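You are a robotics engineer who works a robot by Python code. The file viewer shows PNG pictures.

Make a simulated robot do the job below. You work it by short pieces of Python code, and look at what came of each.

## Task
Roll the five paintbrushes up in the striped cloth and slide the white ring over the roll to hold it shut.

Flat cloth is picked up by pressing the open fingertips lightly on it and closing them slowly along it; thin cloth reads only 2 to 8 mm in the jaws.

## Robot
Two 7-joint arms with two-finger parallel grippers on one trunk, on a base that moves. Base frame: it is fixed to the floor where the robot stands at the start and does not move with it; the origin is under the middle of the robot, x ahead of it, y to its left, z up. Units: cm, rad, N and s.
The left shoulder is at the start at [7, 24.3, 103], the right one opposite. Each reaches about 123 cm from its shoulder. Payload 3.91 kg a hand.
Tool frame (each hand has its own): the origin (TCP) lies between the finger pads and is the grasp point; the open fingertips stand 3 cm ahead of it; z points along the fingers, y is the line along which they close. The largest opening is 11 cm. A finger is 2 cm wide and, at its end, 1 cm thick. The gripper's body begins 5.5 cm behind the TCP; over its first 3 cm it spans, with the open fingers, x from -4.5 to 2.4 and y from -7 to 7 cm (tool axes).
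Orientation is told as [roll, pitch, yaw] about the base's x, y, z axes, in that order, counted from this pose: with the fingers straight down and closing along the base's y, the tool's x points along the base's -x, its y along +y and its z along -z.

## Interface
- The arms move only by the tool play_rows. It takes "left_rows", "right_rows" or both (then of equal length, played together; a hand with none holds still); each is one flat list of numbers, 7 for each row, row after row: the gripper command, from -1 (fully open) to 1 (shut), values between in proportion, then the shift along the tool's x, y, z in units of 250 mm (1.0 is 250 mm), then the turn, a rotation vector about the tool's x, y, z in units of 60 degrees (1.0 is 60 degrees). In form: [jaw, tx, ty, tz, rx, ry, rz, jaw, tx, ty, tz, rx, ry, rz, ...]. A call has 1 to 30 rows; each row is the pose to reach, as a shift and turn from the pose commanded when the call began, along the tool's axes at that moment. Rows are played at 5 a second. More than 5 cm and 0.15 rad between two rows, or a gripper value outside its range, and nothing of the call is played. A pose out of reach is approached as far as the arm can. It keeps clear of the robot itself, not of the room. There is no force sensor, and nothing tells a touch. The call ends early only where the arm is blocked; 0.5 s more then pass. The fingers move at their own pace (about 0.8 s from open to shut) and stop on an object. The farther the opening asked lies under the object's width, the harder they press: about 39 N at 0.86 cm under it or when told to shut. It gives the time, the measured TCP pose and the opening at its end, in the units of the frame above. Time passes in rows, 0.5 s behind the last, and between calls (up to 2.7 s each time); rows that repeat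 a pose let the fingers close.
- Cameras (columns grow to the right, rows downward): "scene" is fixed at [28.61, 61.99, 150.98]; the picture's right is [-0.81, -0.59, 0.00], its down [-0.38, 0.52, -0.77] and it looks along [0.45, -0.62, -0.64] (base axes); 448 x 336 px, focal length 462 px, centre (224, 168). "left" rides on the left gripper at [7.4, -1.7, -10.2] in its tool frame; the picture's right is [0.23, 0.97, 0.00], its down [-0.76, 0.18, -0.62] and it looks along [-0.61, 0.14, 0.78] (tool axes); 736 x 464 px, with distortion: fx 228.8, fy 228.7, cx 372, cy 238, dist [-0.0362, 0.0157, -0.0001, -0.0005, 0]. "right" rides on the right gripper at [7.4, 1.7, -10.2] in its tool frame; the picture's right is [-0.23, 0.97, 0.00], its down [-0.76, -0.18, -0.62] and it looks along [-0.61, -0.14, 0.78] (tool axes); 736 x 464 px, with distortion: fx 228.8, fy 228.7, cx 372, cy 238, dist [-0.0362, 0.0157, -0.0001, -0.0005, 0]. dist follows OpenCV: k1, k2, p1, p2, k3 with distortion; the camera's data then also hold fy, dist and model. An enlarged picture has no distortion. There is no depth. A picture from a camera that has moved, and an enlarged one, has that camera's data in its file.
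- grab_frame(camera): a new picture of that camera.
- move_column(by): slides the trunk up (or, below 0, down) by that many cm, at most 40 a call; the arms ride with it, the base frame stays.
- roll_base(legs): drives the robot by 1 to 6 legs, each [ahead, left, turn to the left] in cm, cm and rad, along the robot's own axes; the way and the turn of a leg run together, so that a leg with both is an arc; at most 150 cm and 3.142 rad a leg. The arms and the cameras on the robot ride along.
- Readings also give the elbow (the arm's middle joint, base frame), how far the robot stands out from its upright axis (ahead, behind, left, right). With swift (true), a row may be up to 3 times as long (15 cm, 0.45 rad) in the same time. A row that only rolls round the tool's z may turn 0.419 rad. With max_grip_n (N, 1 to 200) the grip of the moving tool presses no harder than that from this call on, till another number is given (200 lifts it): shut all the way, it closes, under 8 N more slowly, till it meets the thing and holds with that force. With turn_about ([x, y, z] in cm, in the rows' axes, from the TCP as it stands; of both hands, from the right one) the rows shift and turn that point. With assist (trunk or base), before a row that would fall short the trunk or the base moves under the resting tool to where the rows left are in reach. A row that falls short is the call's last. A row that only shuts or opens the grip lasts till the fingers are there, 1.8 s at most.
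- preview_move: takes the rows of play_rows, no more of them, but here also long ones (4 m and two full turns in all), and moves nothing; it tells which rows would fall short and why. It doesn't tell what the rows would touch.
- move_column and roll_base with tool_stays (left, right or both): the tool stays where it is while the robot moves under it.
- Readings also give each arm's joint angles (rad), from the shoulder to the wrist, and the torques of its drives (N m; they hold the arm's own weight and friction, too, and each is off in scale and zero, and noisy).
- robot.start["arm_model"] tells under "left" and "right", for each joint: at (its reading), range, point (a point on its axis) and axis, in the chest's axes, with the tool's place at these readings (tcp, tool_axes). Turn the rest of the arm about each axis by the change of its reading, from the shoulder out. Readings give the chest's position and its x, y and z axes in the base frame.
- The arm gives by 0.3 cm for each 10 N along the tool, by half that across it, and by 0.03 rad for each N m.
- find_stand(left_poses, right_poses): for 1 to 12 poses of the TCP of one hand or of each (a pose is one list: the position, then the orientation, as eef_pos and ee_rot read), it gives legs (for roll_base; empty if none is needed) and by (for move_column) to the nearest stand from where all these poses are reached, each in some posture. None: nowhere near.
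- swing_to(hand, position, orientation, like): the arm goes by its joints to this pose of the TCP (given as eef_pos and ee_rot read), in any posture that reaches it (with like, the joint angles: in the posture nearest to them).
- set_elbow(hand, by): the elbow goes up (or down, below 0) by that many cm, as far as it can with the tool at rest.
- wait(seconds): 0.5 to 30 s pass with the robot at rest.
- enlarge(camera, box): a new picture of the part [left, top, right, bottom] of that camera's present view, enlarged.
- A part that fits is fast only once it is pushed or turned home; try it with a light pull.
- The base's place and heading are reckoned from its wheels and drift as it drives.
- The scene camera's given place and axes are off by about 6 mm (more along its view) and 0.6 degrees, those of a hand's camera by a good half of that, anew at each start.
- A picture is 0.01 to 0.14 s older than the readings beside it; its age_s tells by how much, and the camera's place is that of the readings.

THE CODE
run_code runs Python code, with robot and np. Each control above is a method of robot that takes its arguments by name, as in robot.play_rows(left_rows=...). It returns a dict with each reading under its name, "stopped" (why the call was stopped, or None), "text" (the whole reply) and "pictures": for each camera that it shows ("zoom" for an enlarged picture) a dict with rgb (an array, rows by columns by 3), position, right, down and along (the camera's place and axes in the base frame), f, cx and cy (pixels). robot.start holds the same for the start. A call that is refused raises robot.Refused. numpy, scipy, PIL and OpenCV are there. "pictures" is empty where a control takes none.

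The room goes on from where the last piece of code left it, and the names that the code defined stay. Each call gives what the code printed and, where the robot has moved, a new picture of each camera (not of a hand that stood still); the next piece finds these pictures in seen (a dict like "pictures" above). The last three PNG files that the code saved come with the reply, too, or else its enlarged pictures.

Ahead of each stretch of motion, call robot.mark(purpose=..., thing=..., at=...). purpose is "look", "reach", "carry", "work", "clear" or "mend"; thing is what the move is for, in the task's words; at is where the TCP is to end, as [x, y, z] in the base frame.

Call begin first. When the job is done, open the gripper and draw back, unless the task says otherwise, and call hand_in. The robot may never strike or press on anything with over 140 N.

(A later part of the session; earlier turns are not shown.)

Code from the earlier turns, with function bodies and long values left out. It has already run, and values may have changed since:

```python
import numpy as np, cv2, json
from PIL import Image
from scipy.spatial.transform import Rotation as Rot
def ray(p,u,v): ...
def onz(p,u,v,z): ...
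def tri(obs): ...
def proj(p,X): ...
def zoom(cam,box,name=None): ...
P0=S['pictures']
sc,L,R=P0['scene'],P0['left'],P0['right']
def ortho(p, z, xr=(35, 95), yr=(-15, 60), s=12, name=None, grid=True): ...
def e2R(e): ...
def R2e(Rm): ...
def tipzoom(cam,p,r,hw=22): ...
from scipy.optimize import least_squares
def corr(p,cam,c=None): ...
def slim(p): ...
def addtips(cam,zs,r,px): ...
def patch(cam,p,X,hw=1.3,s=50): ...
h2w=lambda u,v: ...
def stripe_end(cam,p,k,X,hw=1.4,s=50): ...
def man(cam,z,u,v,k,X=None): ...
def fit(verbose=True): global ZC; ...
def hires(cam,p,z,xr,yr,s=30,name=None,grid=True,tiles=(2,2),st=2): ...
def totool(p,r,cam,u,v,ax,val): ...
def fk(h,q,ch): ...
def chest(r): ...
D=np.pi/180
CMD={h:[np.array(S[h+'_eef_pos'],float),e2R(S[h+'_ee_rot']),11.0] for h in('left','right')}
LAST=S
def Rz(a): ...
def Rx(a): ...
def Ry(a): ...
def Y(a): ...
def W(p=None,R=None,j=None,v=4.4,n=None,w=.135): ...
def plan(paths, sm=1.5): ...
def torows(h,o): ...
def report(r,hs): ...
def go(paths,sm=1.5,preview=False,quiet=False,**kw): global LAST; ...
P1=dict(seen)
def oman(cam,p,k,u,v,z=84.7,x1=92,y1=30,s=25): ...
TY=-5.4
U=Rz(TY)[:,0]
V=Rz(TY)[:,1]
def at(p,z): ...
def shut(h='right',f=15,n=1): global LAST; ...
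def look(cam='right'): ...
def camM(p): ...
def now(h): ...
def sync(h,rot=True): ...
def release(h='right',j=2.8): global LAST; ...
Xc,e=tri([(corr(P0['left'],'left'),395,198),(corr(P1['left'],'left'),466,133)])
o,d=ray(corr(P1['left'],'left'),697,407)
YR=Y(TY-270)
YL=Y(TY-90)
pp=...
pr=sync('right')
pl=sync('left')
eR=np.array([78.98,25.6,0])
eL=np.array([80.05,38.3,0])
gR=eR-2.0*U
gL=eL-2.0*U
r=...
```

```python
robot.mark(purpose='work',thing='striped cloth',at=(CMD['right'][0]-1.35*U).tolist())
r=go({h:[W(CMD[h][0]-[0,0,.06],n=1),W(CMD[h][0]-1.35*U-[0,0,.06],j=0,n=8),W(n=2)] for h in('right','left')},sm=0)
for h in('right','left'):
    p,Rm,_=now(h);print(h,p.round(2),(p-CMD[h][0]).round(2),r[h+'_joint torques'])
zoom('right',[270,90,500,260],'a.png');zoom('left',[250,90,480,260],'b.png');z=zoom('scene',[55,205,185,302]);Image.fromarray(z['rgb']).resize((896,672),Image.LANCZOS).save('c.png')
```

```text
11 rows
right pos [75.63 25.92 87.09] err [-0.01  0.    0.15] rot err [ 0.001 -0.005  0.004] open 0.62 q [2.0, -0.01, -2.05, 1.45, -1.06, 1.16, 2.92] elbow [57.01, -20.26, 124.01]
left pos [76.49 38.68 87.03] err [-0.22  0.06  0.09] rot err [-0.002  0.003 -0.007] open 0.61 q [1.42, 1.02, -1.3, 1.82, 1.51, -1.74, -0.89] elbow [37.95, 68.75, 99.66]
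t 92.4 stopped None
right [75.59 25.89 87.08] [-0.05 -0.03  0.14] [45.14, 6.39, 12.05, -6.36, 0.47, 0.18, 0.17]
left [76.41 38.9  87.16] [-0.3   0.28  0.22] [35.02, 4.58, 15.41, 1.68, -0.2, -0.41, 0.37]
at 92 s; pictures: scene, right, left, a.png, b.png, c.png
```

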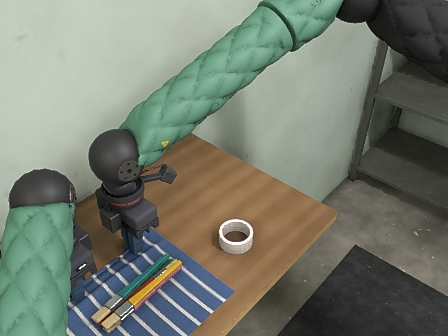

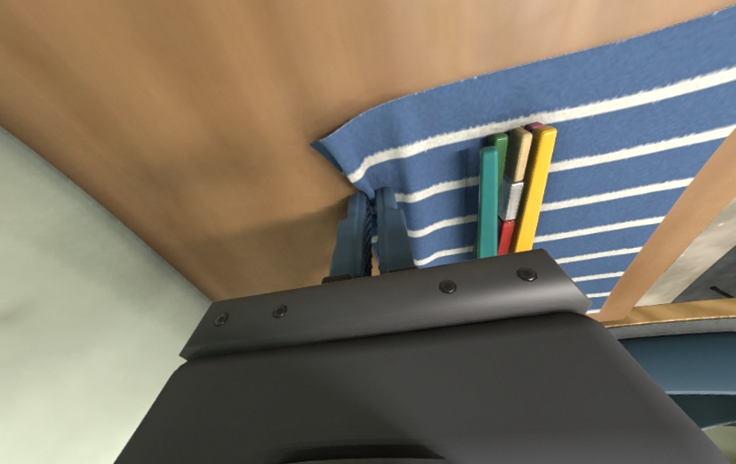

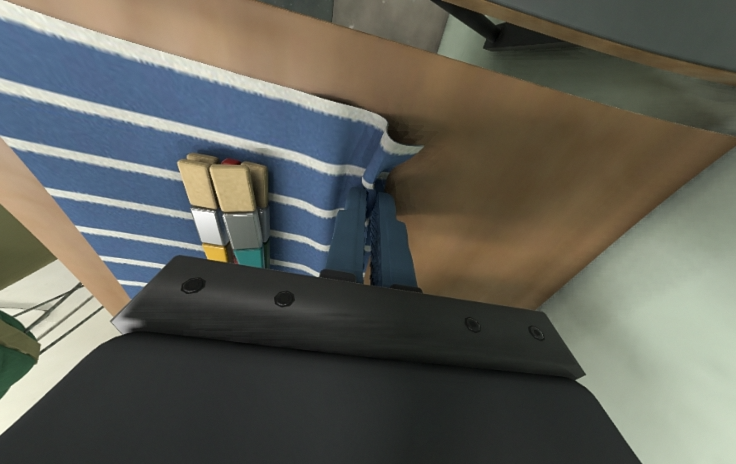

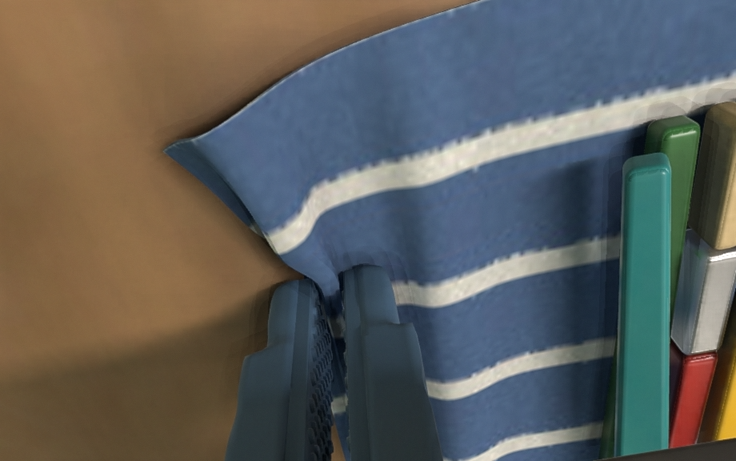

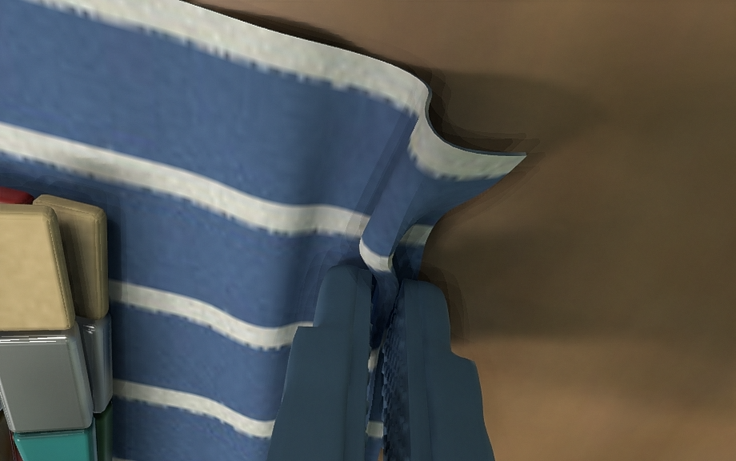

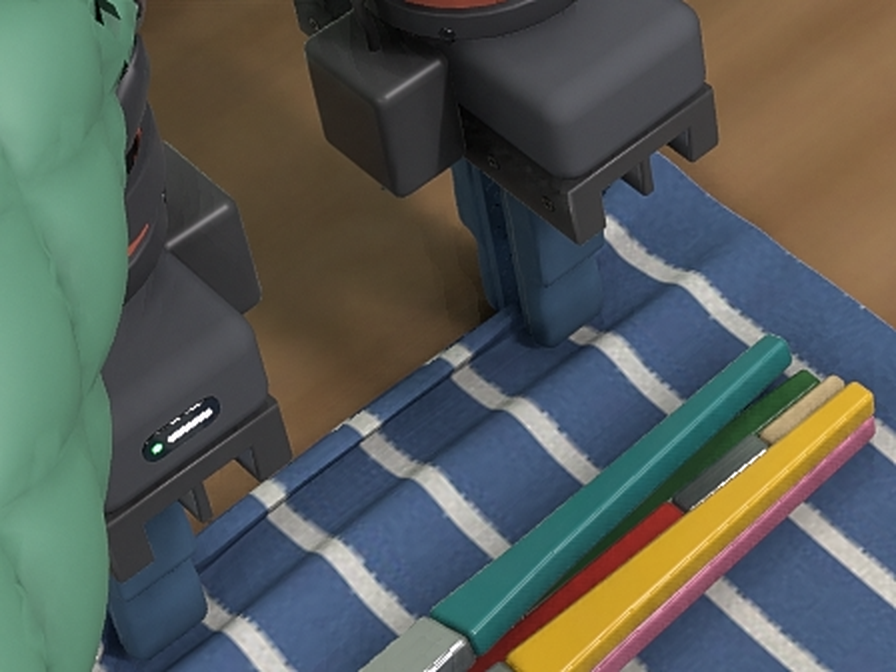

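```python
pr=now('right')[2];pl=now('left')[2]
a=hires('right',pr,85.75,(62,80),(18,46),s=35,tiles=(2,2));b=hires('left',pl,85.75,(62,80),(18,46),s=35,tiles=(2,2));c=hires('scene',sc,85.75,(52,80),(18,46),s=35,tiles=(2,2))
Image.fromarray(a).save('a.png');Image.fromarray(b).save('b.png');Image.fromarray(c).save('c.png')
```

```text
at 92 s; pictures: a.png, b.png, c.png
```

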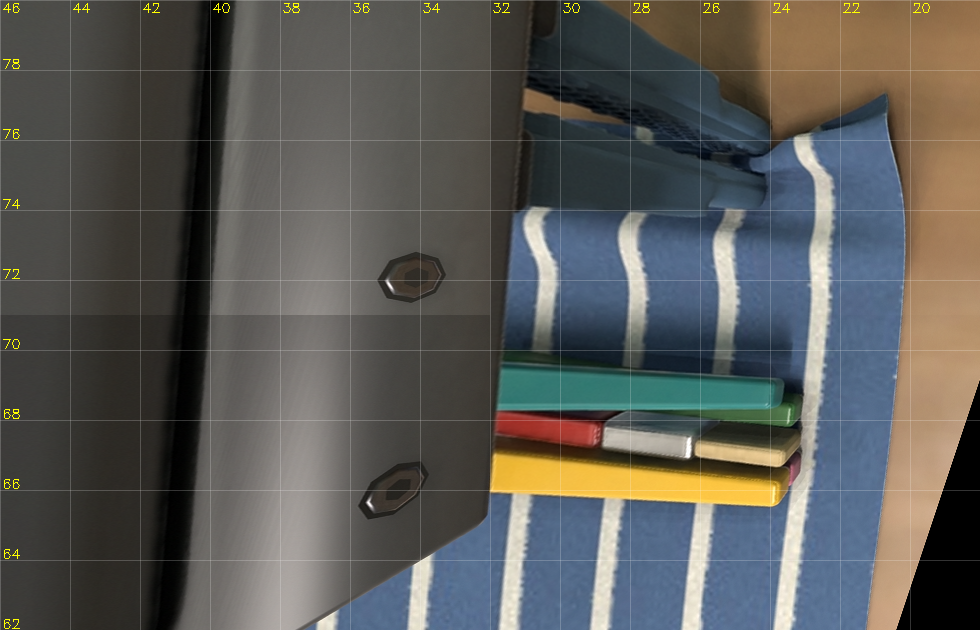

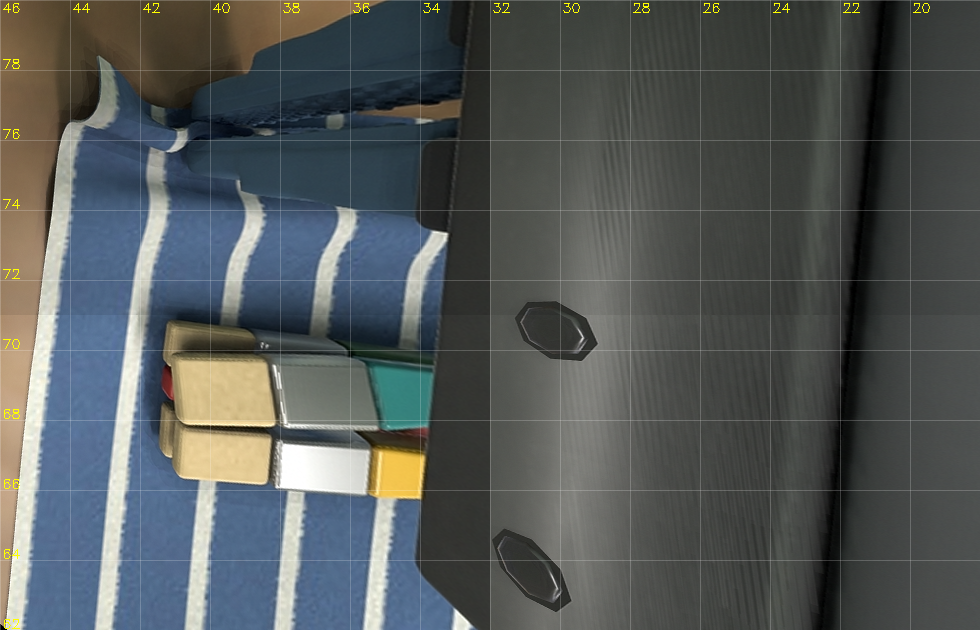

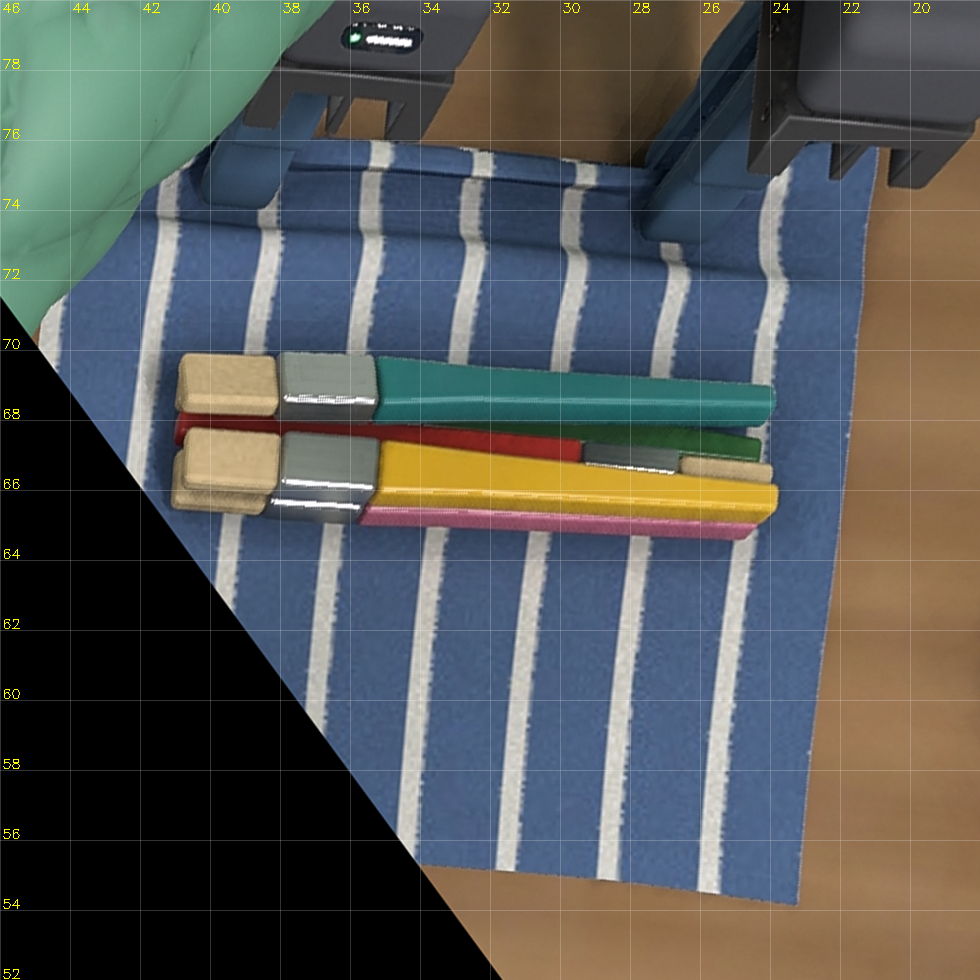

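```python
def tilt(a,base): return Rz(TY)@Ry(-a)@Rz(-TY)@base      # a>0: body leans toward the robot
TIP=np.array([0,0,3.])
def foldpath(h,base,corner,L,w,H,sgn,amax,angs,end):
    # tips on an involute round the bundle; sgn=-1: toward the robot
    ws=[]
    for th,a in angs:
        t=th*D
        if th<=90: u,z=L*np.cos(t),L*np.sin(t)
        else: u,z=(L-H)*np.cos(t),H+(L-H)*np.sin(t)
        Rm=tilt(a*amax,base);ws.append(W(at(corner-sgn*u*U,84.2+z)-Rm@TIP,Rm,v=1.5,w=.11))
    Rm=tilt(amax,base);ws.append(W(at(corner+sgn*end[0]*U,84.2+end[1])-Rm@TIP,Rm,v=1,w=.1))
    return ws
cR=np.array([68.85,26.5,0]);cL=np.array([70.25,39.0,0])
angs=[(20,0),(45,.1),(70,.25),(90,.4),(115,.6),(140,.8),(160,.95)]
for amax in (50,35):
    pp=dict(right=foldpath('right',YR,cR,6.55,3.3,1.8,-1,amax,angs,(4.6,2.2)),left=foldpath('left',YL,cL,6.0,3.9,1.8,-1,amax,angs,(4.3,2.3)))
    print([w['p'].round(1).tolist() for w in pp['right']]);go(pp,preview=True)
hires('scene',sc,84.1,(52,80),(18,46),s=30,tiles=(2,2),name='a.png');0
```

```text
[[75.0, 25.9, 89.4], [73.2, 26.1, 91.8], [70.4, 26.4, 93.3], [67.8, 26.6, 93.6], [65.4, 26.8, 92.9], [63.3, 27.0, 91.4], [62.2, 27.1, 89.7], [62.0, 27.1, 88.3]]
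16 rows: right hand would fall short: row 9, 10, 11, 12, 13, 14, 15, 16 (row 9: the arm would meet the robot's body; short by 1.0 cm and 0.052 rad; another posture of the arm reaches the last pose; with assist the robot looks for a place from which the rows are in reach)
[[75.0, 25.9, 89.4], [73.3, 26.1, 91.8], [70.6, 26.3, 93.3], [68.1, 26.6, 93.7], [65.8, 26.8, 93.1], [63.8, 27.0, 91.7], [62.8, 27.1, 90.1], [62.6, 27.1, 88.9]]
15 rows: right hand would fall short: row 10, 11, 12, 13, 14, 15 (row 10: the arm would meet the robot's body; short by 1.2 cm and 0.07 rad; another posture of the arm reaches the last pose; with assist the robot looks for a place from which the rows are in reach)
at 92 s; pictures: scene, a.png
```

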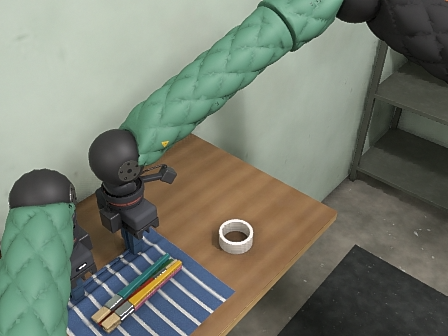

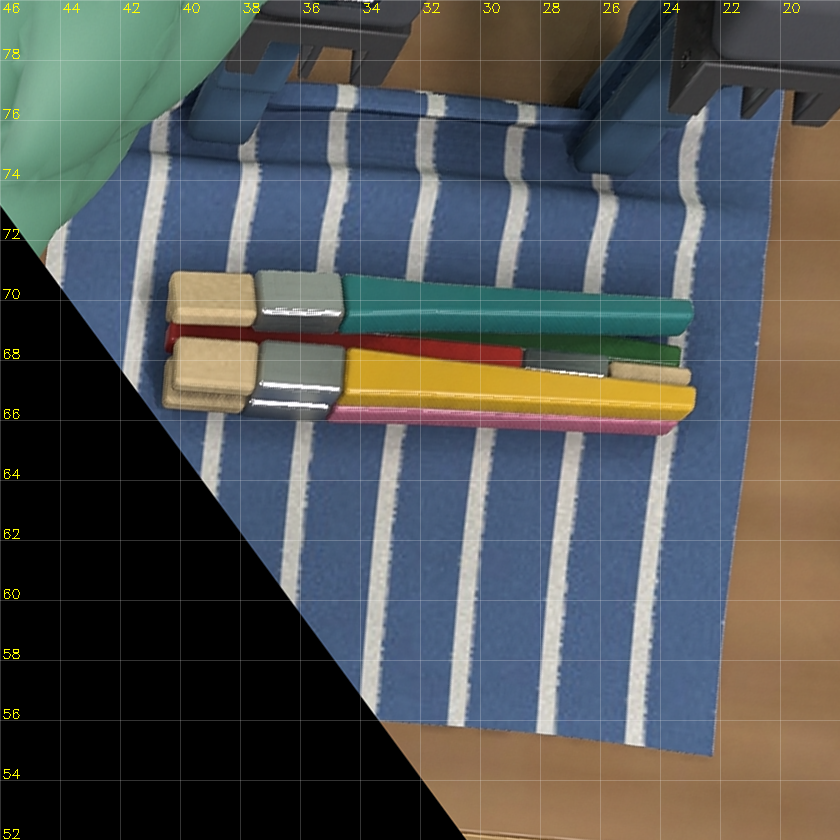

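```python
def chfix(r,h):
    # chest pose corrected so that the model matches the reading
    ch=chest(r);t,Rt,_=fk(h,r[h+'_joint angles'],ch);dR=e2R(r[h+'_ee_rot'])@Rt.T
    return np.array(r[h+'_eef_pos'])+dR@(ch[0]-t),dR@ch[1]
def ik(h,p,Rm,ch,q0,swivel=None,q7=None):
    def res(q):
        t,Rt,Pp=fk(h,q,ch);e=list((t-p))+list(30*Rot.from_matrix(Rt@Rm.T).as_rotvec())
        if swivel is not None: e.append(.3*(Pp[3][2]-swivel))
        elif q7 is not None: e.append(10*(q[6]-q7))
        return np.array(e+list(.01*(q-np.array(q0))))
    s=least_squares(res,q0);return s.x,fk(h,s.x,ch)[2],np.abs(res(s.x)[:7]).max()
ch=chfix(LAST,'right');q0=LAST['right_joint angles'];print(ch)
poses={'f1 end50':([62,27.1,88.3],tilt(50,YR)),'f1 end35':([62.6,27.1,88.9],tilt(35,YR)),'near':([56.9,27.6,87.1],YR),'f2 end':([72,26,88],tilt(-25,YR))}
for off in([0,0,0],[0,15,0],[-12,0,0],[-8,10,0],[0,0,12],[0,0,-12],[-10,15,0]):
    print(off)
    for k,(p,Rm) in poses.items():
        c=(ch[0]+off,ch[1]);q,Pp,e=ik('right',np.array(p),Rm,c,q0,q7=2.97);print('  ',k,q.round(2),'elbow',(Pp[3]-off).round(0),round(e,2))
```

```text
(array([  1.93337286,   4.39250022, 103.52154875]), array([[ 0.99997253,  0.00117429,  0.0178446 ],
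       [-0.00189002,  0.99908289,  0.04309232],
       [-0.01776916, -0.0431097 ,  0.9988585 ]]))
[0, 0, 0]
   f1 end50 [ 1.08 -0.05 -1.24  1.96 -2.96  2.13  2.97] elbow [ 56. -16.  79.] 0.0
   f1 end35 [ 2.93 -0.71 -2.52  1.9  -0.41  0.25  2.97] elbow [ 20.  16. 141.] 0.0
   near [ 2.41 -0.21 -2.26  1.82 -0.64  0.76  2.97] elbow [ 45.  -7. 140.] 0.0
   f2 end [ 1.59  0.06 -1.54  1.34 -1.13  1.66  2.97] elbow [ 62. -22. 105.] 0.0
[0, 15, 0]
   f1 end50 [ 1.07  0.22 -1.19  2.22 -2.86  2.12  2.97] elbow [ 55. -31.  79.] 0.0
   f1 end35 [ 2.92 -0.63 -2.67  2.15 -0.54  0.02  2.97] elbow [ 21.  12. 144.] 0.0
   near [ 2.44  0.02 -2.35  2.06 -0.8   0.69  2.97] elbow [ 45. -19. 143.] 0.0
   f2 end [ 1.49  0.32 -1.42  1.57 -1.21  1.76  2.97] elbow [ 60. -36. 100.] 0.0
[-12, 0, 0]
   f1 end50 [ 1.2   0.01 -1.25  1.76 -2.83  1.9   2.97] elbow [ 59. -19.  85.] 0.0
   f1 end35 [ 2.65 -0.63 -2.68  1.68 -0.58  0.34  2.97] elbow [ 31.  12. 139.] 0.0
   near [ 2.14 -0.08 -2.15  1.58 -0.91  1.02  2.97] elbow [ 55. -14. 130.] 0.0
   f2 end [ 1.39 -0.1  -1.13  0.96 -1.57  1.99  2.79] elbow [ 61. -13.  95.] 1.82
[-8, 10, 0]
   f1 end50 [ 1.15  0.17 -1.22  2.   -2.82  1.97  2.97] elbow [ 58. -28.  83.] 0.0
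   f1 end35 [ 2.76 -0.6  -2.72  1.93 -0.6   0.15  2.97] elbow [ 28.  11. 142.] 0.0
   near [ 2.26  0.04 -2.25  1.83 -0.9   0.88  2.97] elbow [ 52. -20. 136.] 0.0
   f2 end [ 1.28  0.08 -1.04  1.28 -1.57  2.07  2.89] elbow [ 60. -24.  90.] 0.82
[0, 0, 12]
   f1 end50 [ 0.92 -0.01 -1.31  1.92 -3.12  2.    2.97] elbow [ 51. -18.  71.] 0.0
   f1 end35 [ 2.83 -0.92 -2.59  1.88 -0.28  0.1   2.97] elbow [ 21.  23. 132.] 0.0
   near [ 2.31 -0.35 -2.39  1.81 -0.64  0.57  2.97] elbow [ 47.  -0. 135.] 0.0
   f2 end [ 1.21  0.01 -1.24  1.32 -1.57  1.85  2.97] elbow [ 59. -20.  86.] 0.02
[0, 0, -12]
   f1 end50 [ 3.25 -0.77 -2.47  1.95 -0.35  0.22  2.97] elbow [  7.  18. 140.] 0.0
   f1 end35 [ 2.96 -0.49 -2.45  1.88 -0.54  0.46  2.97] elbow [ 20.   7. 148.] 0.0
   near [ 2.46 -0.09 -2.13  1.79 -0.64  0.97  2.97] elbow [ 44. -13. 144.] 0.0
   f2 end [ 1.76  0.06 -1.54  1.31 -0.97  1.71  2.97] elbow [ 61. -21. 114.] 0.0
[-10, 15, 0]
   f1 end50 [ 1.18  0.28 -1.22  2.04 -2.77  1.91  2.97] elbow [ 57. -34.  85.] 0.0
   f1 end35 [ 2.72 -0.56 -2.8   1.96 -0.66  0.1   2.97] elbow [ 30.   9. 143.] 0.0
   near [ 2.21  0.16 -2.23  1.86 -1.    0.94  2.97] elbow [ 53. -27. 134.] 0.0
   f2 end [ 1.28  0.15 -1.02  1.28 -1.57  2.09  2.84] elbow [ 60. -27.  90.] 1.3
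at 92 s; pictures: none, as the robot has not moved
```

```python
for name,p in(('f1',[62.6,27.1,88.9]),('near',[56.9,27.6,87.1])):
  for a in ((0,20,35,50) if name=='f1' else (0,)):
    for dy in(0,15,30):
        Rm=tilt(a,Y(TY-270+dy));o=[]
        for ez in(90,100,110,120,130,137):
            q,Pp,e=ik('right',np.array(p),Rm,ch,q0,swivel=ez);o.append(f'{ez}:q5 {q[4]:.1f} q6 {q[5]:.1f} q7 {q[6]:.2f}')
        print(name,a,dy,' | '.join(o))
```

```text
f1 0 0 90:q5 -1.8 q6 2.0 q7 3.26 | 100:q5 -1.6 q6 1.7 q7 3.30 | 110:q5 -1.5 q6 1.5 q7 3.30 | 120:q5 -1.3 q6 1.3 q7 3.25 | 130:q5 -1.0 q6 1.1 q7 3.14 | 137:q5 -0.8 q6 0.9 q7 2.98
f1 0 15 90:q5 -1.8 q6 2.0 q7 3.00 | 100:q5 -1.6 q6 1.7 q7 3.04 | 110:q5 -1.5 q6 1.5 q7 3.03 | 120:q5 -1.3 q6 1.3 q7 2.99 | 130:q5 -1.0 q6 1.1 q7 2.88 | 137:q5 -0.8 q6 0.9 q7 2.72
f1 0 30 90:q5 -1.8 q6 2.0 q7 2.74 | 100:q5 -1.6 q6 1.7 q7 2.78 | 110:q5 -1.5 q6 1.5 q7 2.77 | 120:q5 -1.3 q6 1.3 q7 2.73 | 130:q5 -1.0 q6 1.1 q7 2.62 | 137:q5 -0.8 q6 0.9 q7 2.45
f1 20 0 90:q5 -2.1 q6 2.0 q7 3.26 | 100:q5 -2.0 q6 1.8 q7 3.37 | 110:q5 -1.8 q6 1.6 q7 3.43 | 120:q5 -1.7 q6 1.4 q7 3.47 | 130:q5 -1.5 q6 1.1 q7 3.47 | 137:q5 -1.3 q6 0.9 q7 3.42
f1 20 15 90:q5 -2.1 q6 2.0 q7 3.00 | 100:q5 -2.0 q6 1.8 q7 3.11 | 110:q5 -1.8 q6 1.6 q7 3.17 | 120:q5 -1.7 q6 1.4 q7 3.21 | 130:q5 -1.5 q6 1.1 q7 3.21 | 137:q5 -1.3 q6 0.9 q7 3.16
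f1 20 30 90:q5 -2.1 q6 2.0 q7 2.74 | 100:q5 -2.0 q6 1.8 q7 2.84 | 110:q5 -1.8 q6 1.6 q7 2.91 | 120:q5 -1.7 q6 1.4 q7 2.94 | 130:q5 -1.5 q6 1.1 q7 2.94 | 137:q5 -1.3 q6 0.9 q7 2.90
f1 35 0 90:q5 -2.4 q6 2.0 q7 3.25 | 100:q5 -2.2 q6 1.9 q7 3.40 | 110:q5 -2.1 q6 1.7 q7 3.52 | 120:q5 -1.9 q6 1.5 q7 3.60 | 130:q5 -1.8 q6 1.2 q7 3.67 | 137:q5 -1.6 q6 1.0 q7 3.70
f1 35 15 90:q5 -2.4 q6 2.0 q7 2.98 | 100:q5 -2.2 q6 1.9 q7 3.14 | 110:q5 -2.1 q6 1.7 q7 3.25 | 120:q5 -1.9 q6 1.5 q7 3.34 | 130:q5 -1.8 q6 1.2 q7 3.41 | 137:q5 -1.6 q6 1.0 q7 3.44
f1 35 30 90:q5 -2.4 q6 2.0 q7 2.72 | 100:q5 -2.2 q6 1.9 q7 2.88 | 110:q5 -2.1 q6 1.7 q7 2.99 | 120:q5 -1.9 q6 1.5 q7 3.08 | 130:q5 -1.8 q6 1.2 q7 3.15 | 137:q5 -1.6 q6 1.0 q7 3.18
f1 50 0 90:q5 -2.7 q6 2.0 q7 3.22 | 100:q5 -2.5 q6 1.9 q7 3.42 | 110:q5 -2.3 q6 1.8 q7 3.58 | 120:q5 -2.1 q6 1.6 q7 3.71 | 130:q5 -2.0 q6 1.4 q7 3.84 | 137:q5 -1.9 q6 1.2 q7 3.92
f1 50 15 90:q5 -2.7 q6 2.0 q7 2.96 | 100:q5 -2.5 q6 1.9 q7 3.16 | 110:q5 -2.3 q6 1.8 q7 3.32 | 120:q5 -2.1 q6 1.6 q7 3.45 | 130:q5 -2.0 q6 1.4 q7 3.58 | 137:q5 -1.9 q6 1.2 q7 3.66
f1 50 30 90:q5 -2.7 q6 2.0 q7 2.70 | 100:q5 -2.5 q6 1.9 q7 2.90 | 110:q5 -2.3 q6 1.8 q7 3.06 | 120:q5 -2.1 q6 1.6 q7 3.19 | 130:q5 -2.0 q6 1.4 q7 3.31 | 137:q5 -1.9 q6 1.2 q7 3.40
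near 0 0 90:q5 -1.8 q6 1.9 q7 3.39 | 100:q5 -1.6 q6 1.7 q7 3.41 | 110:q5 -1.5 q6 1.5 q7 3.41 | 120:q5 -1.3 q6 1.3 q7 3.37 | 130:q5 -1.1 q6 1.0 q7 3.27 | 137:q5 -0.9 q6 0.9 q7 3.12
near 0 15 90:q5 -1.8 q6 1.9 q7 3.12 | 100:q5 -1.6 q6 1.7 q7 3.15 | 110:q5 -1.5 q6 1.5 q7 3.15 | 120:q5 -1.3 q6 1.3 q7 3.11 | 130:q5 -1.1 q6 1.0 q7 3.01 | 137:q5 -0.9 q6 0.9 q7 2.86
near 0 30 90:q5 -1.8 q6 1.9 q7 2.86 | 100:q5 -1.6 q6 1.7 q7 2.89 | 110:q5 -1.5 q6 1.5 q7 2.89 | 120:q5 -1.3 q6 1.3 q7 2.85 | 130:q5 -1.1 q6 1.0 q7 2.75 | 137:q5 -0.9 q6 0.9 q7 2.60
at 92 s; pictures: none, as the robot has not moved
```

```python
def foldpath(base,corner,L,H,sgn,amax,dyaw,angs,end):
    ws=[]
    for th,a in angs:
        t=th*D
        if th<=90: u,z=L*np.cos(t),L*np.sin(t)
        else: u,z=(L-H)*np.cos(t),H+(L-H)*np.sin(t)
        Rm=tilt(a*amax,Rz(a*dyaw)@base);ws.append(W(at(corner-sgn*u*U,84.2+z)-Rm@TIP,Rm,v=1.3,w=.11))
    Rm=tilt(amax,Rz(dyaw)@base);ws.append(W(at(corner+sgn*end[0]*U,84.2+end[1])-Rm@TIP,Rm,v=.8,w=.1))
    return ws
for a,dy in((8,14),(12,18),(0,10)):
    pp=dict(right=foldpath(YR,cR,6.6,1.8,-1,a,dy,angs,(4.8,2.15)),left=foldpath(YL,cL,6.05,1.8,-1,30,0,angs,(4.35,2.45)))
    print(a,dy);go(pp,preview=True)
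```

```text
8 14
17 rows: every row is in reach
12 18
17 rows: every row is in reach
0 10
16 rows: every row is in reach
at 92 s; pictures: scene
```

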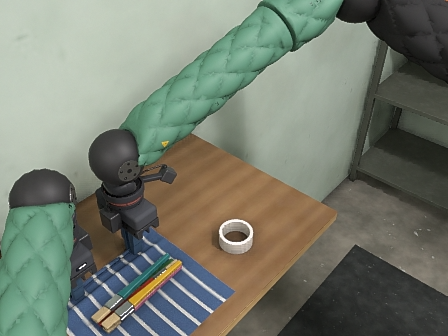

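```python
pp=dict(right=foldpath(YR,cR,6.6,1.8,-1,8,14,angs,(4.8,2.15)),left=foldpath(YL,cL,6.05,1.8,-1,30,0,angs,(4.35,2.45)))
robot.mark(purpose='work',thing='striped cloth',at=pp['right'][-1]['p'].tolist())
r=go(pp)
def views(hs=('right','left'),box=(200,20,540,280),sbox=(55,205,205,317)):
    for h in hs: zoom(h,list(box),h+'.png')
    z=zoom('scene',list(sbox));Image.fromarray(z['rgb']).resize((896,672),Image.LANCZOS).save('scene.png')
views()
```

```text
17 rows
right pos [63.5  26.94 89.26] err [-0.16 -0.05 -0.06] rot err [-0.004 -0.003  0.001] open 0.62 q [2.14, -0.02, -2.03, 1.75, -1.19, 1.07, 3.0] elbow [53.51, -19.69, 130.78]
left pos [64.32 39.77 89.42] err [-0.11  0.22  0.17] rot err [-0.004  0.006 -0.005] open 0.53 q [1.31, 1.35, -1.2, 2.3, 1.2, -1.36, -0.72] elbow [21.82, 76.34, 100.74]
t 96.1 stopped None
at 96 s; pictures: scene, right, left, right.png, left.png, scene.png
```

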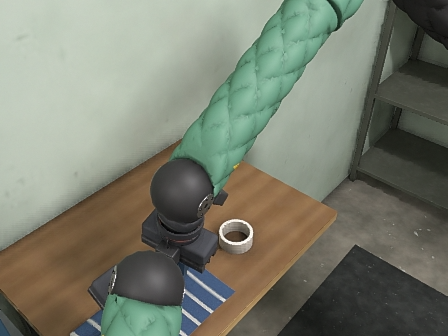

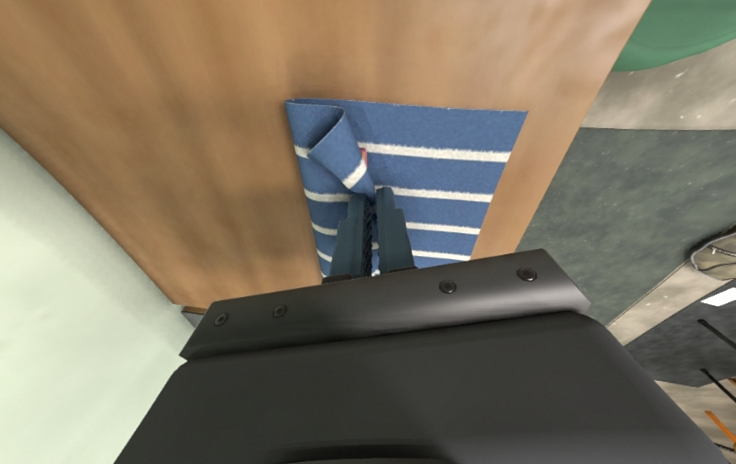

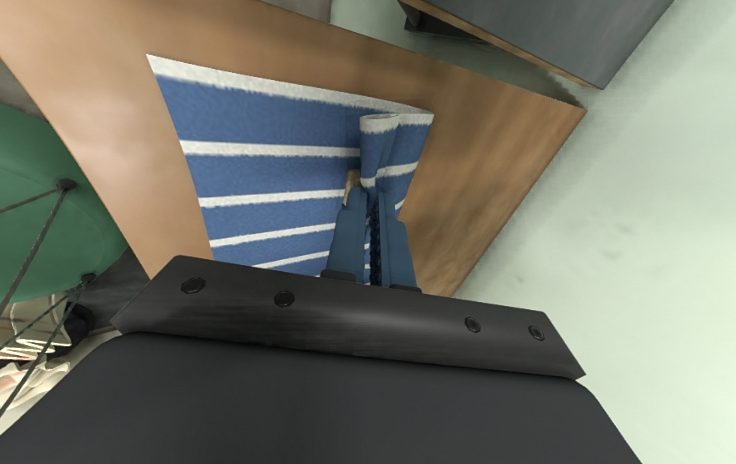

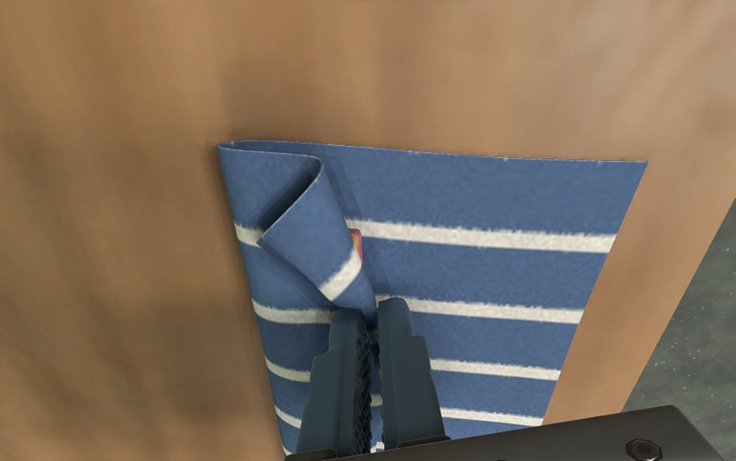

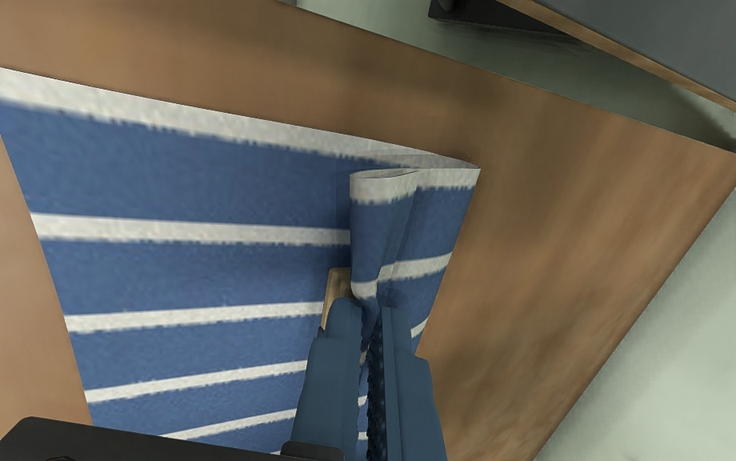

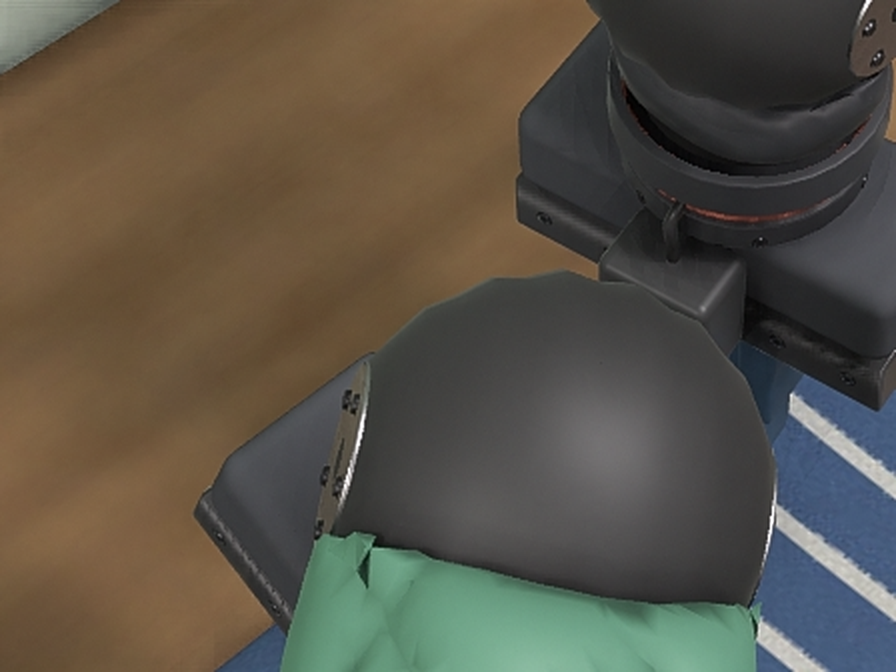

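```python
def tops(z=85.8,xr=(52,76),hs=('right','left'),s=40):
    for h in hs:
        pic=now(h)[2];hires(h,pic,z,xr,(16,36) if h=='right' else (30,50),s=s,name=h+'.png',tiles=(2,2))
tops()
```

```text
at 96 s; pictures: right.png, left.png
```

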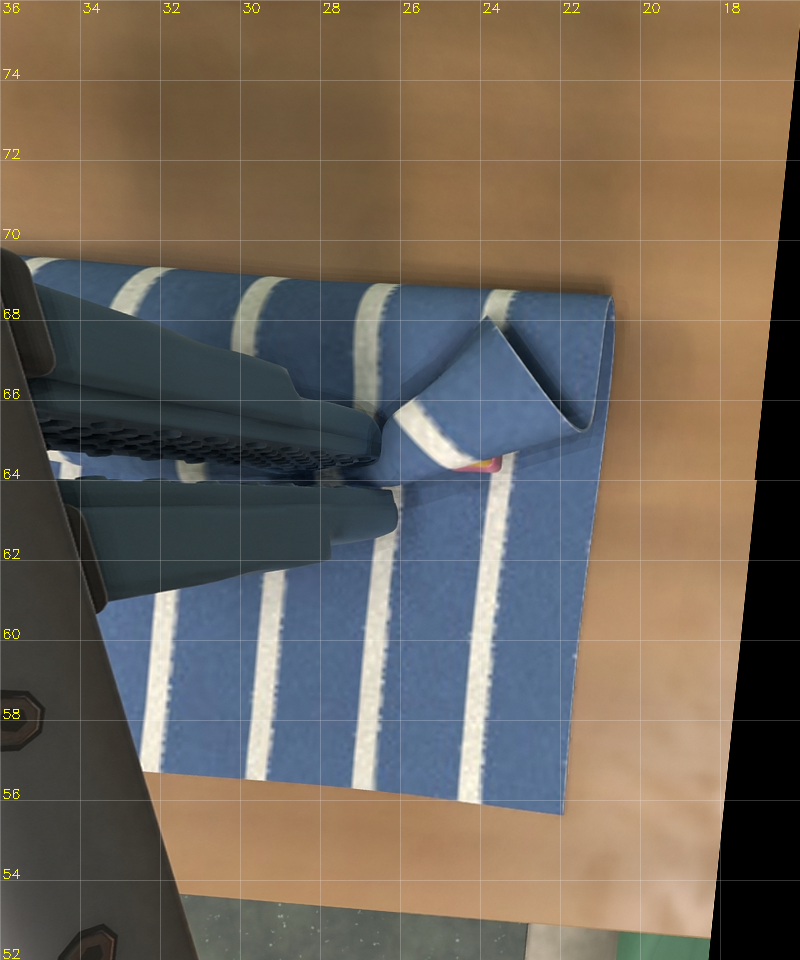

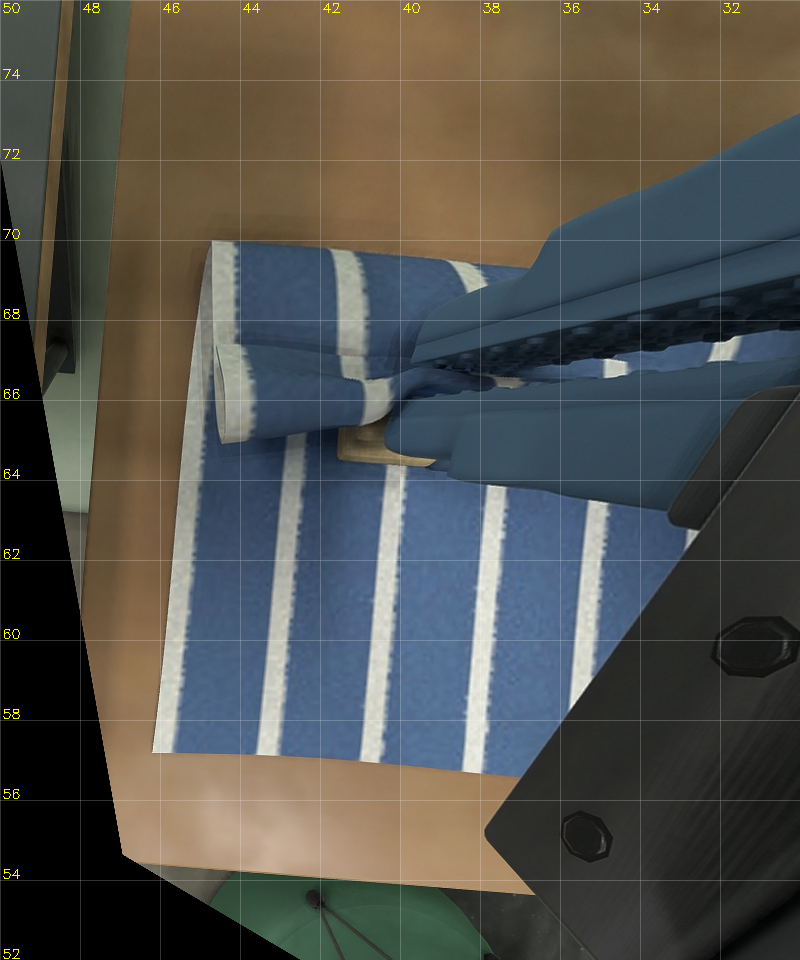

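```python
robot.mark(purpose='clear',thing='striped cloth',at=(CMD['right'][0]-1.4*U).tolist())
r=go(dict(right=[W(CMD['right'][0]-1.4*U+[0,0,.05],j=3.4,n=3),W(n=1)],left=[W(CMD['left'][0]-1.2*U+[0,0,-.15],j=3.0,n=3),W(n=1)]),sm=0)
views()
```

```text
4 rows
right pos [62.1  26.83 89.33] err [-0.16 -0.29 -0.04] rot err [-0.     0.     0.003] open 3.44 q [2.14, -0.02, -2.02, 1.78, -1.19, 1.06, 3.02] elbow [53.29, -19.93, 130.83]
left pos [63.2  39.9  89.28] err [-0.03  0.24  0.18] rot err [-0.004  0.005 -0.005] open 3.06 q [1.31, 1.37, -1.2, 2.33, 1.2, -1.35, -0.7] elbow [20.79, 76.54, 100.78]
t 97.1 stopped None
at 97 s; pictures: scene, right, left, right.png, left.png, scene.png
```

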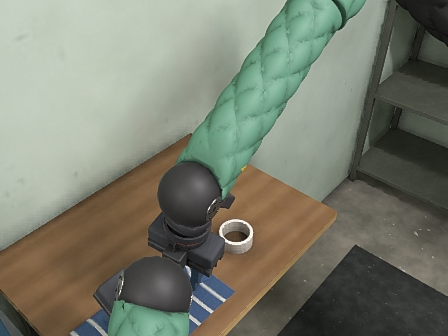

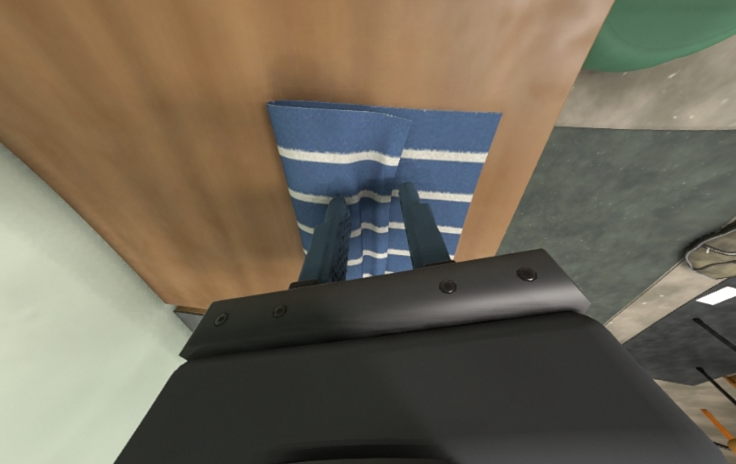

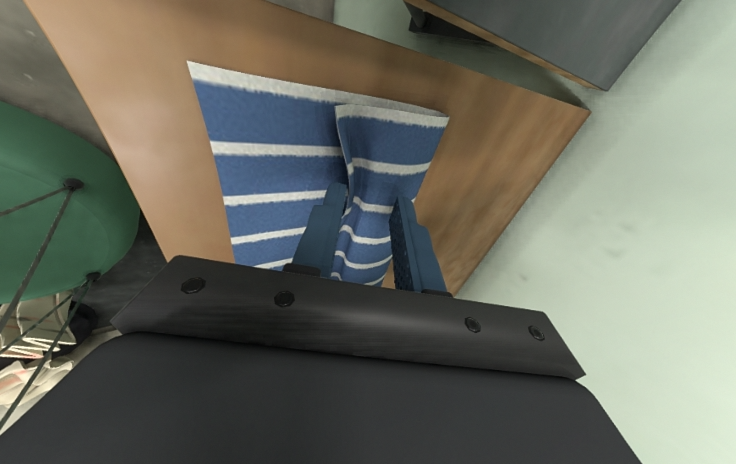

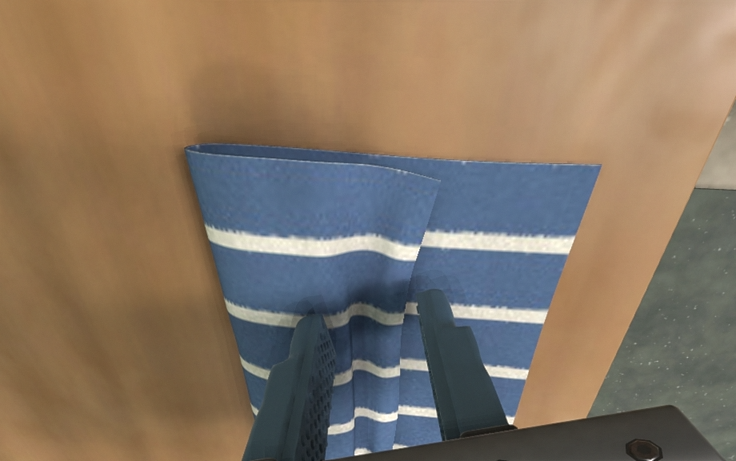

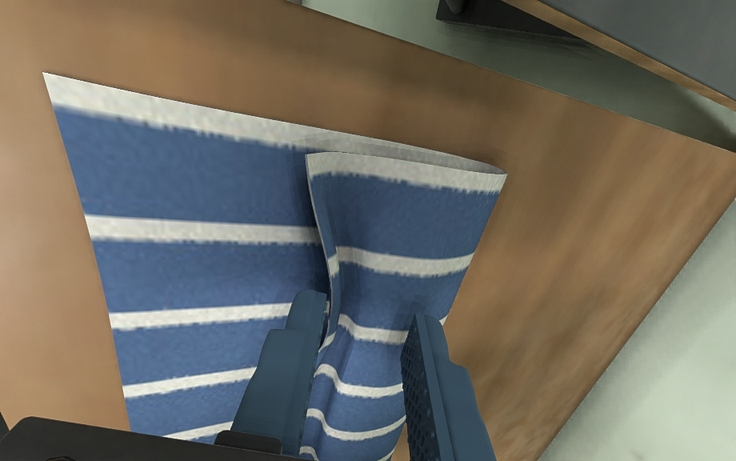

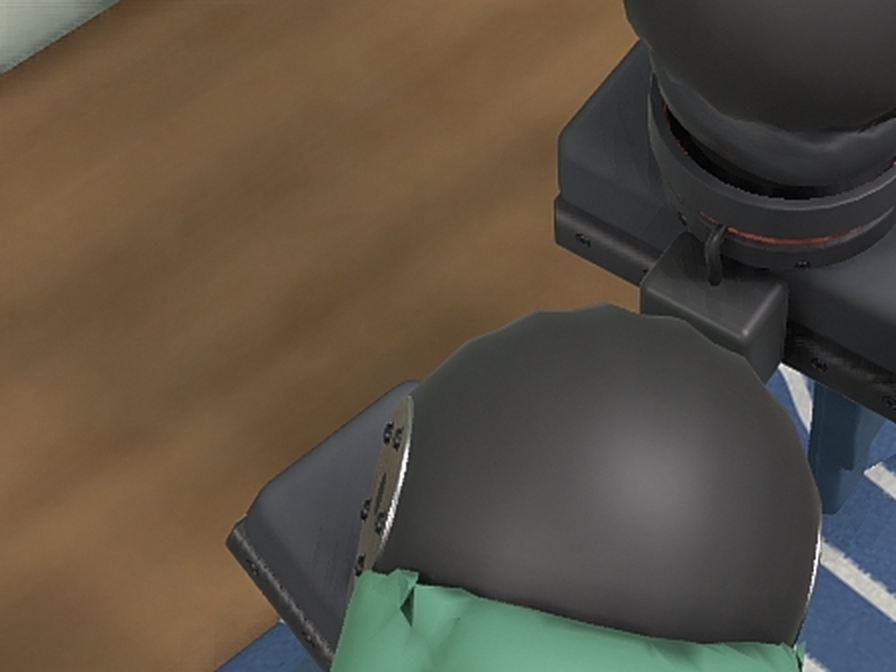

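```python
robot.mark(purpose='clear',thing='striped cloth',at=[63,27,93])
pR,pL=CMD['right'][0],CMD['left'][0]
r=go(dict(right=[W(pR+[0,0,1.2],j=4.5,n=2),W([63.5,26.3,93],Rz(10)@YR,7,n=3)],left=[W(pL-1.6*U+[0,0,1.0],j=4.5,n=2),W([63.5,39.3,93],tilt(8,YL),7,n=4)]))
views(box=(230,60,520,280))
```

```text
8 rows
right pos [63.57 26.15 93.02] err [ 0.07 -0.15  0.02] rot err [-0.003 -0.003  0.005] open 7.03 q [2.12, 0.03, -1.96, 1.71, -1.04, 1.17, 2.94] elbow [53.79, -22.68, 129.76]
left pos [63.37 39.59 93.03] err [-0.13  0.29  0.03] rot err [-0.002  0.007  0.   ] open 6.98 q [1.48, 1.24, -1.24, 2.16, 1.57, -1.71, -0.76] elbow [27.84, 74.32, 102.21]
t 99.5 stopped None
at 100 s; pictures: scene, right, left, right.png, left.png, scene.png
```

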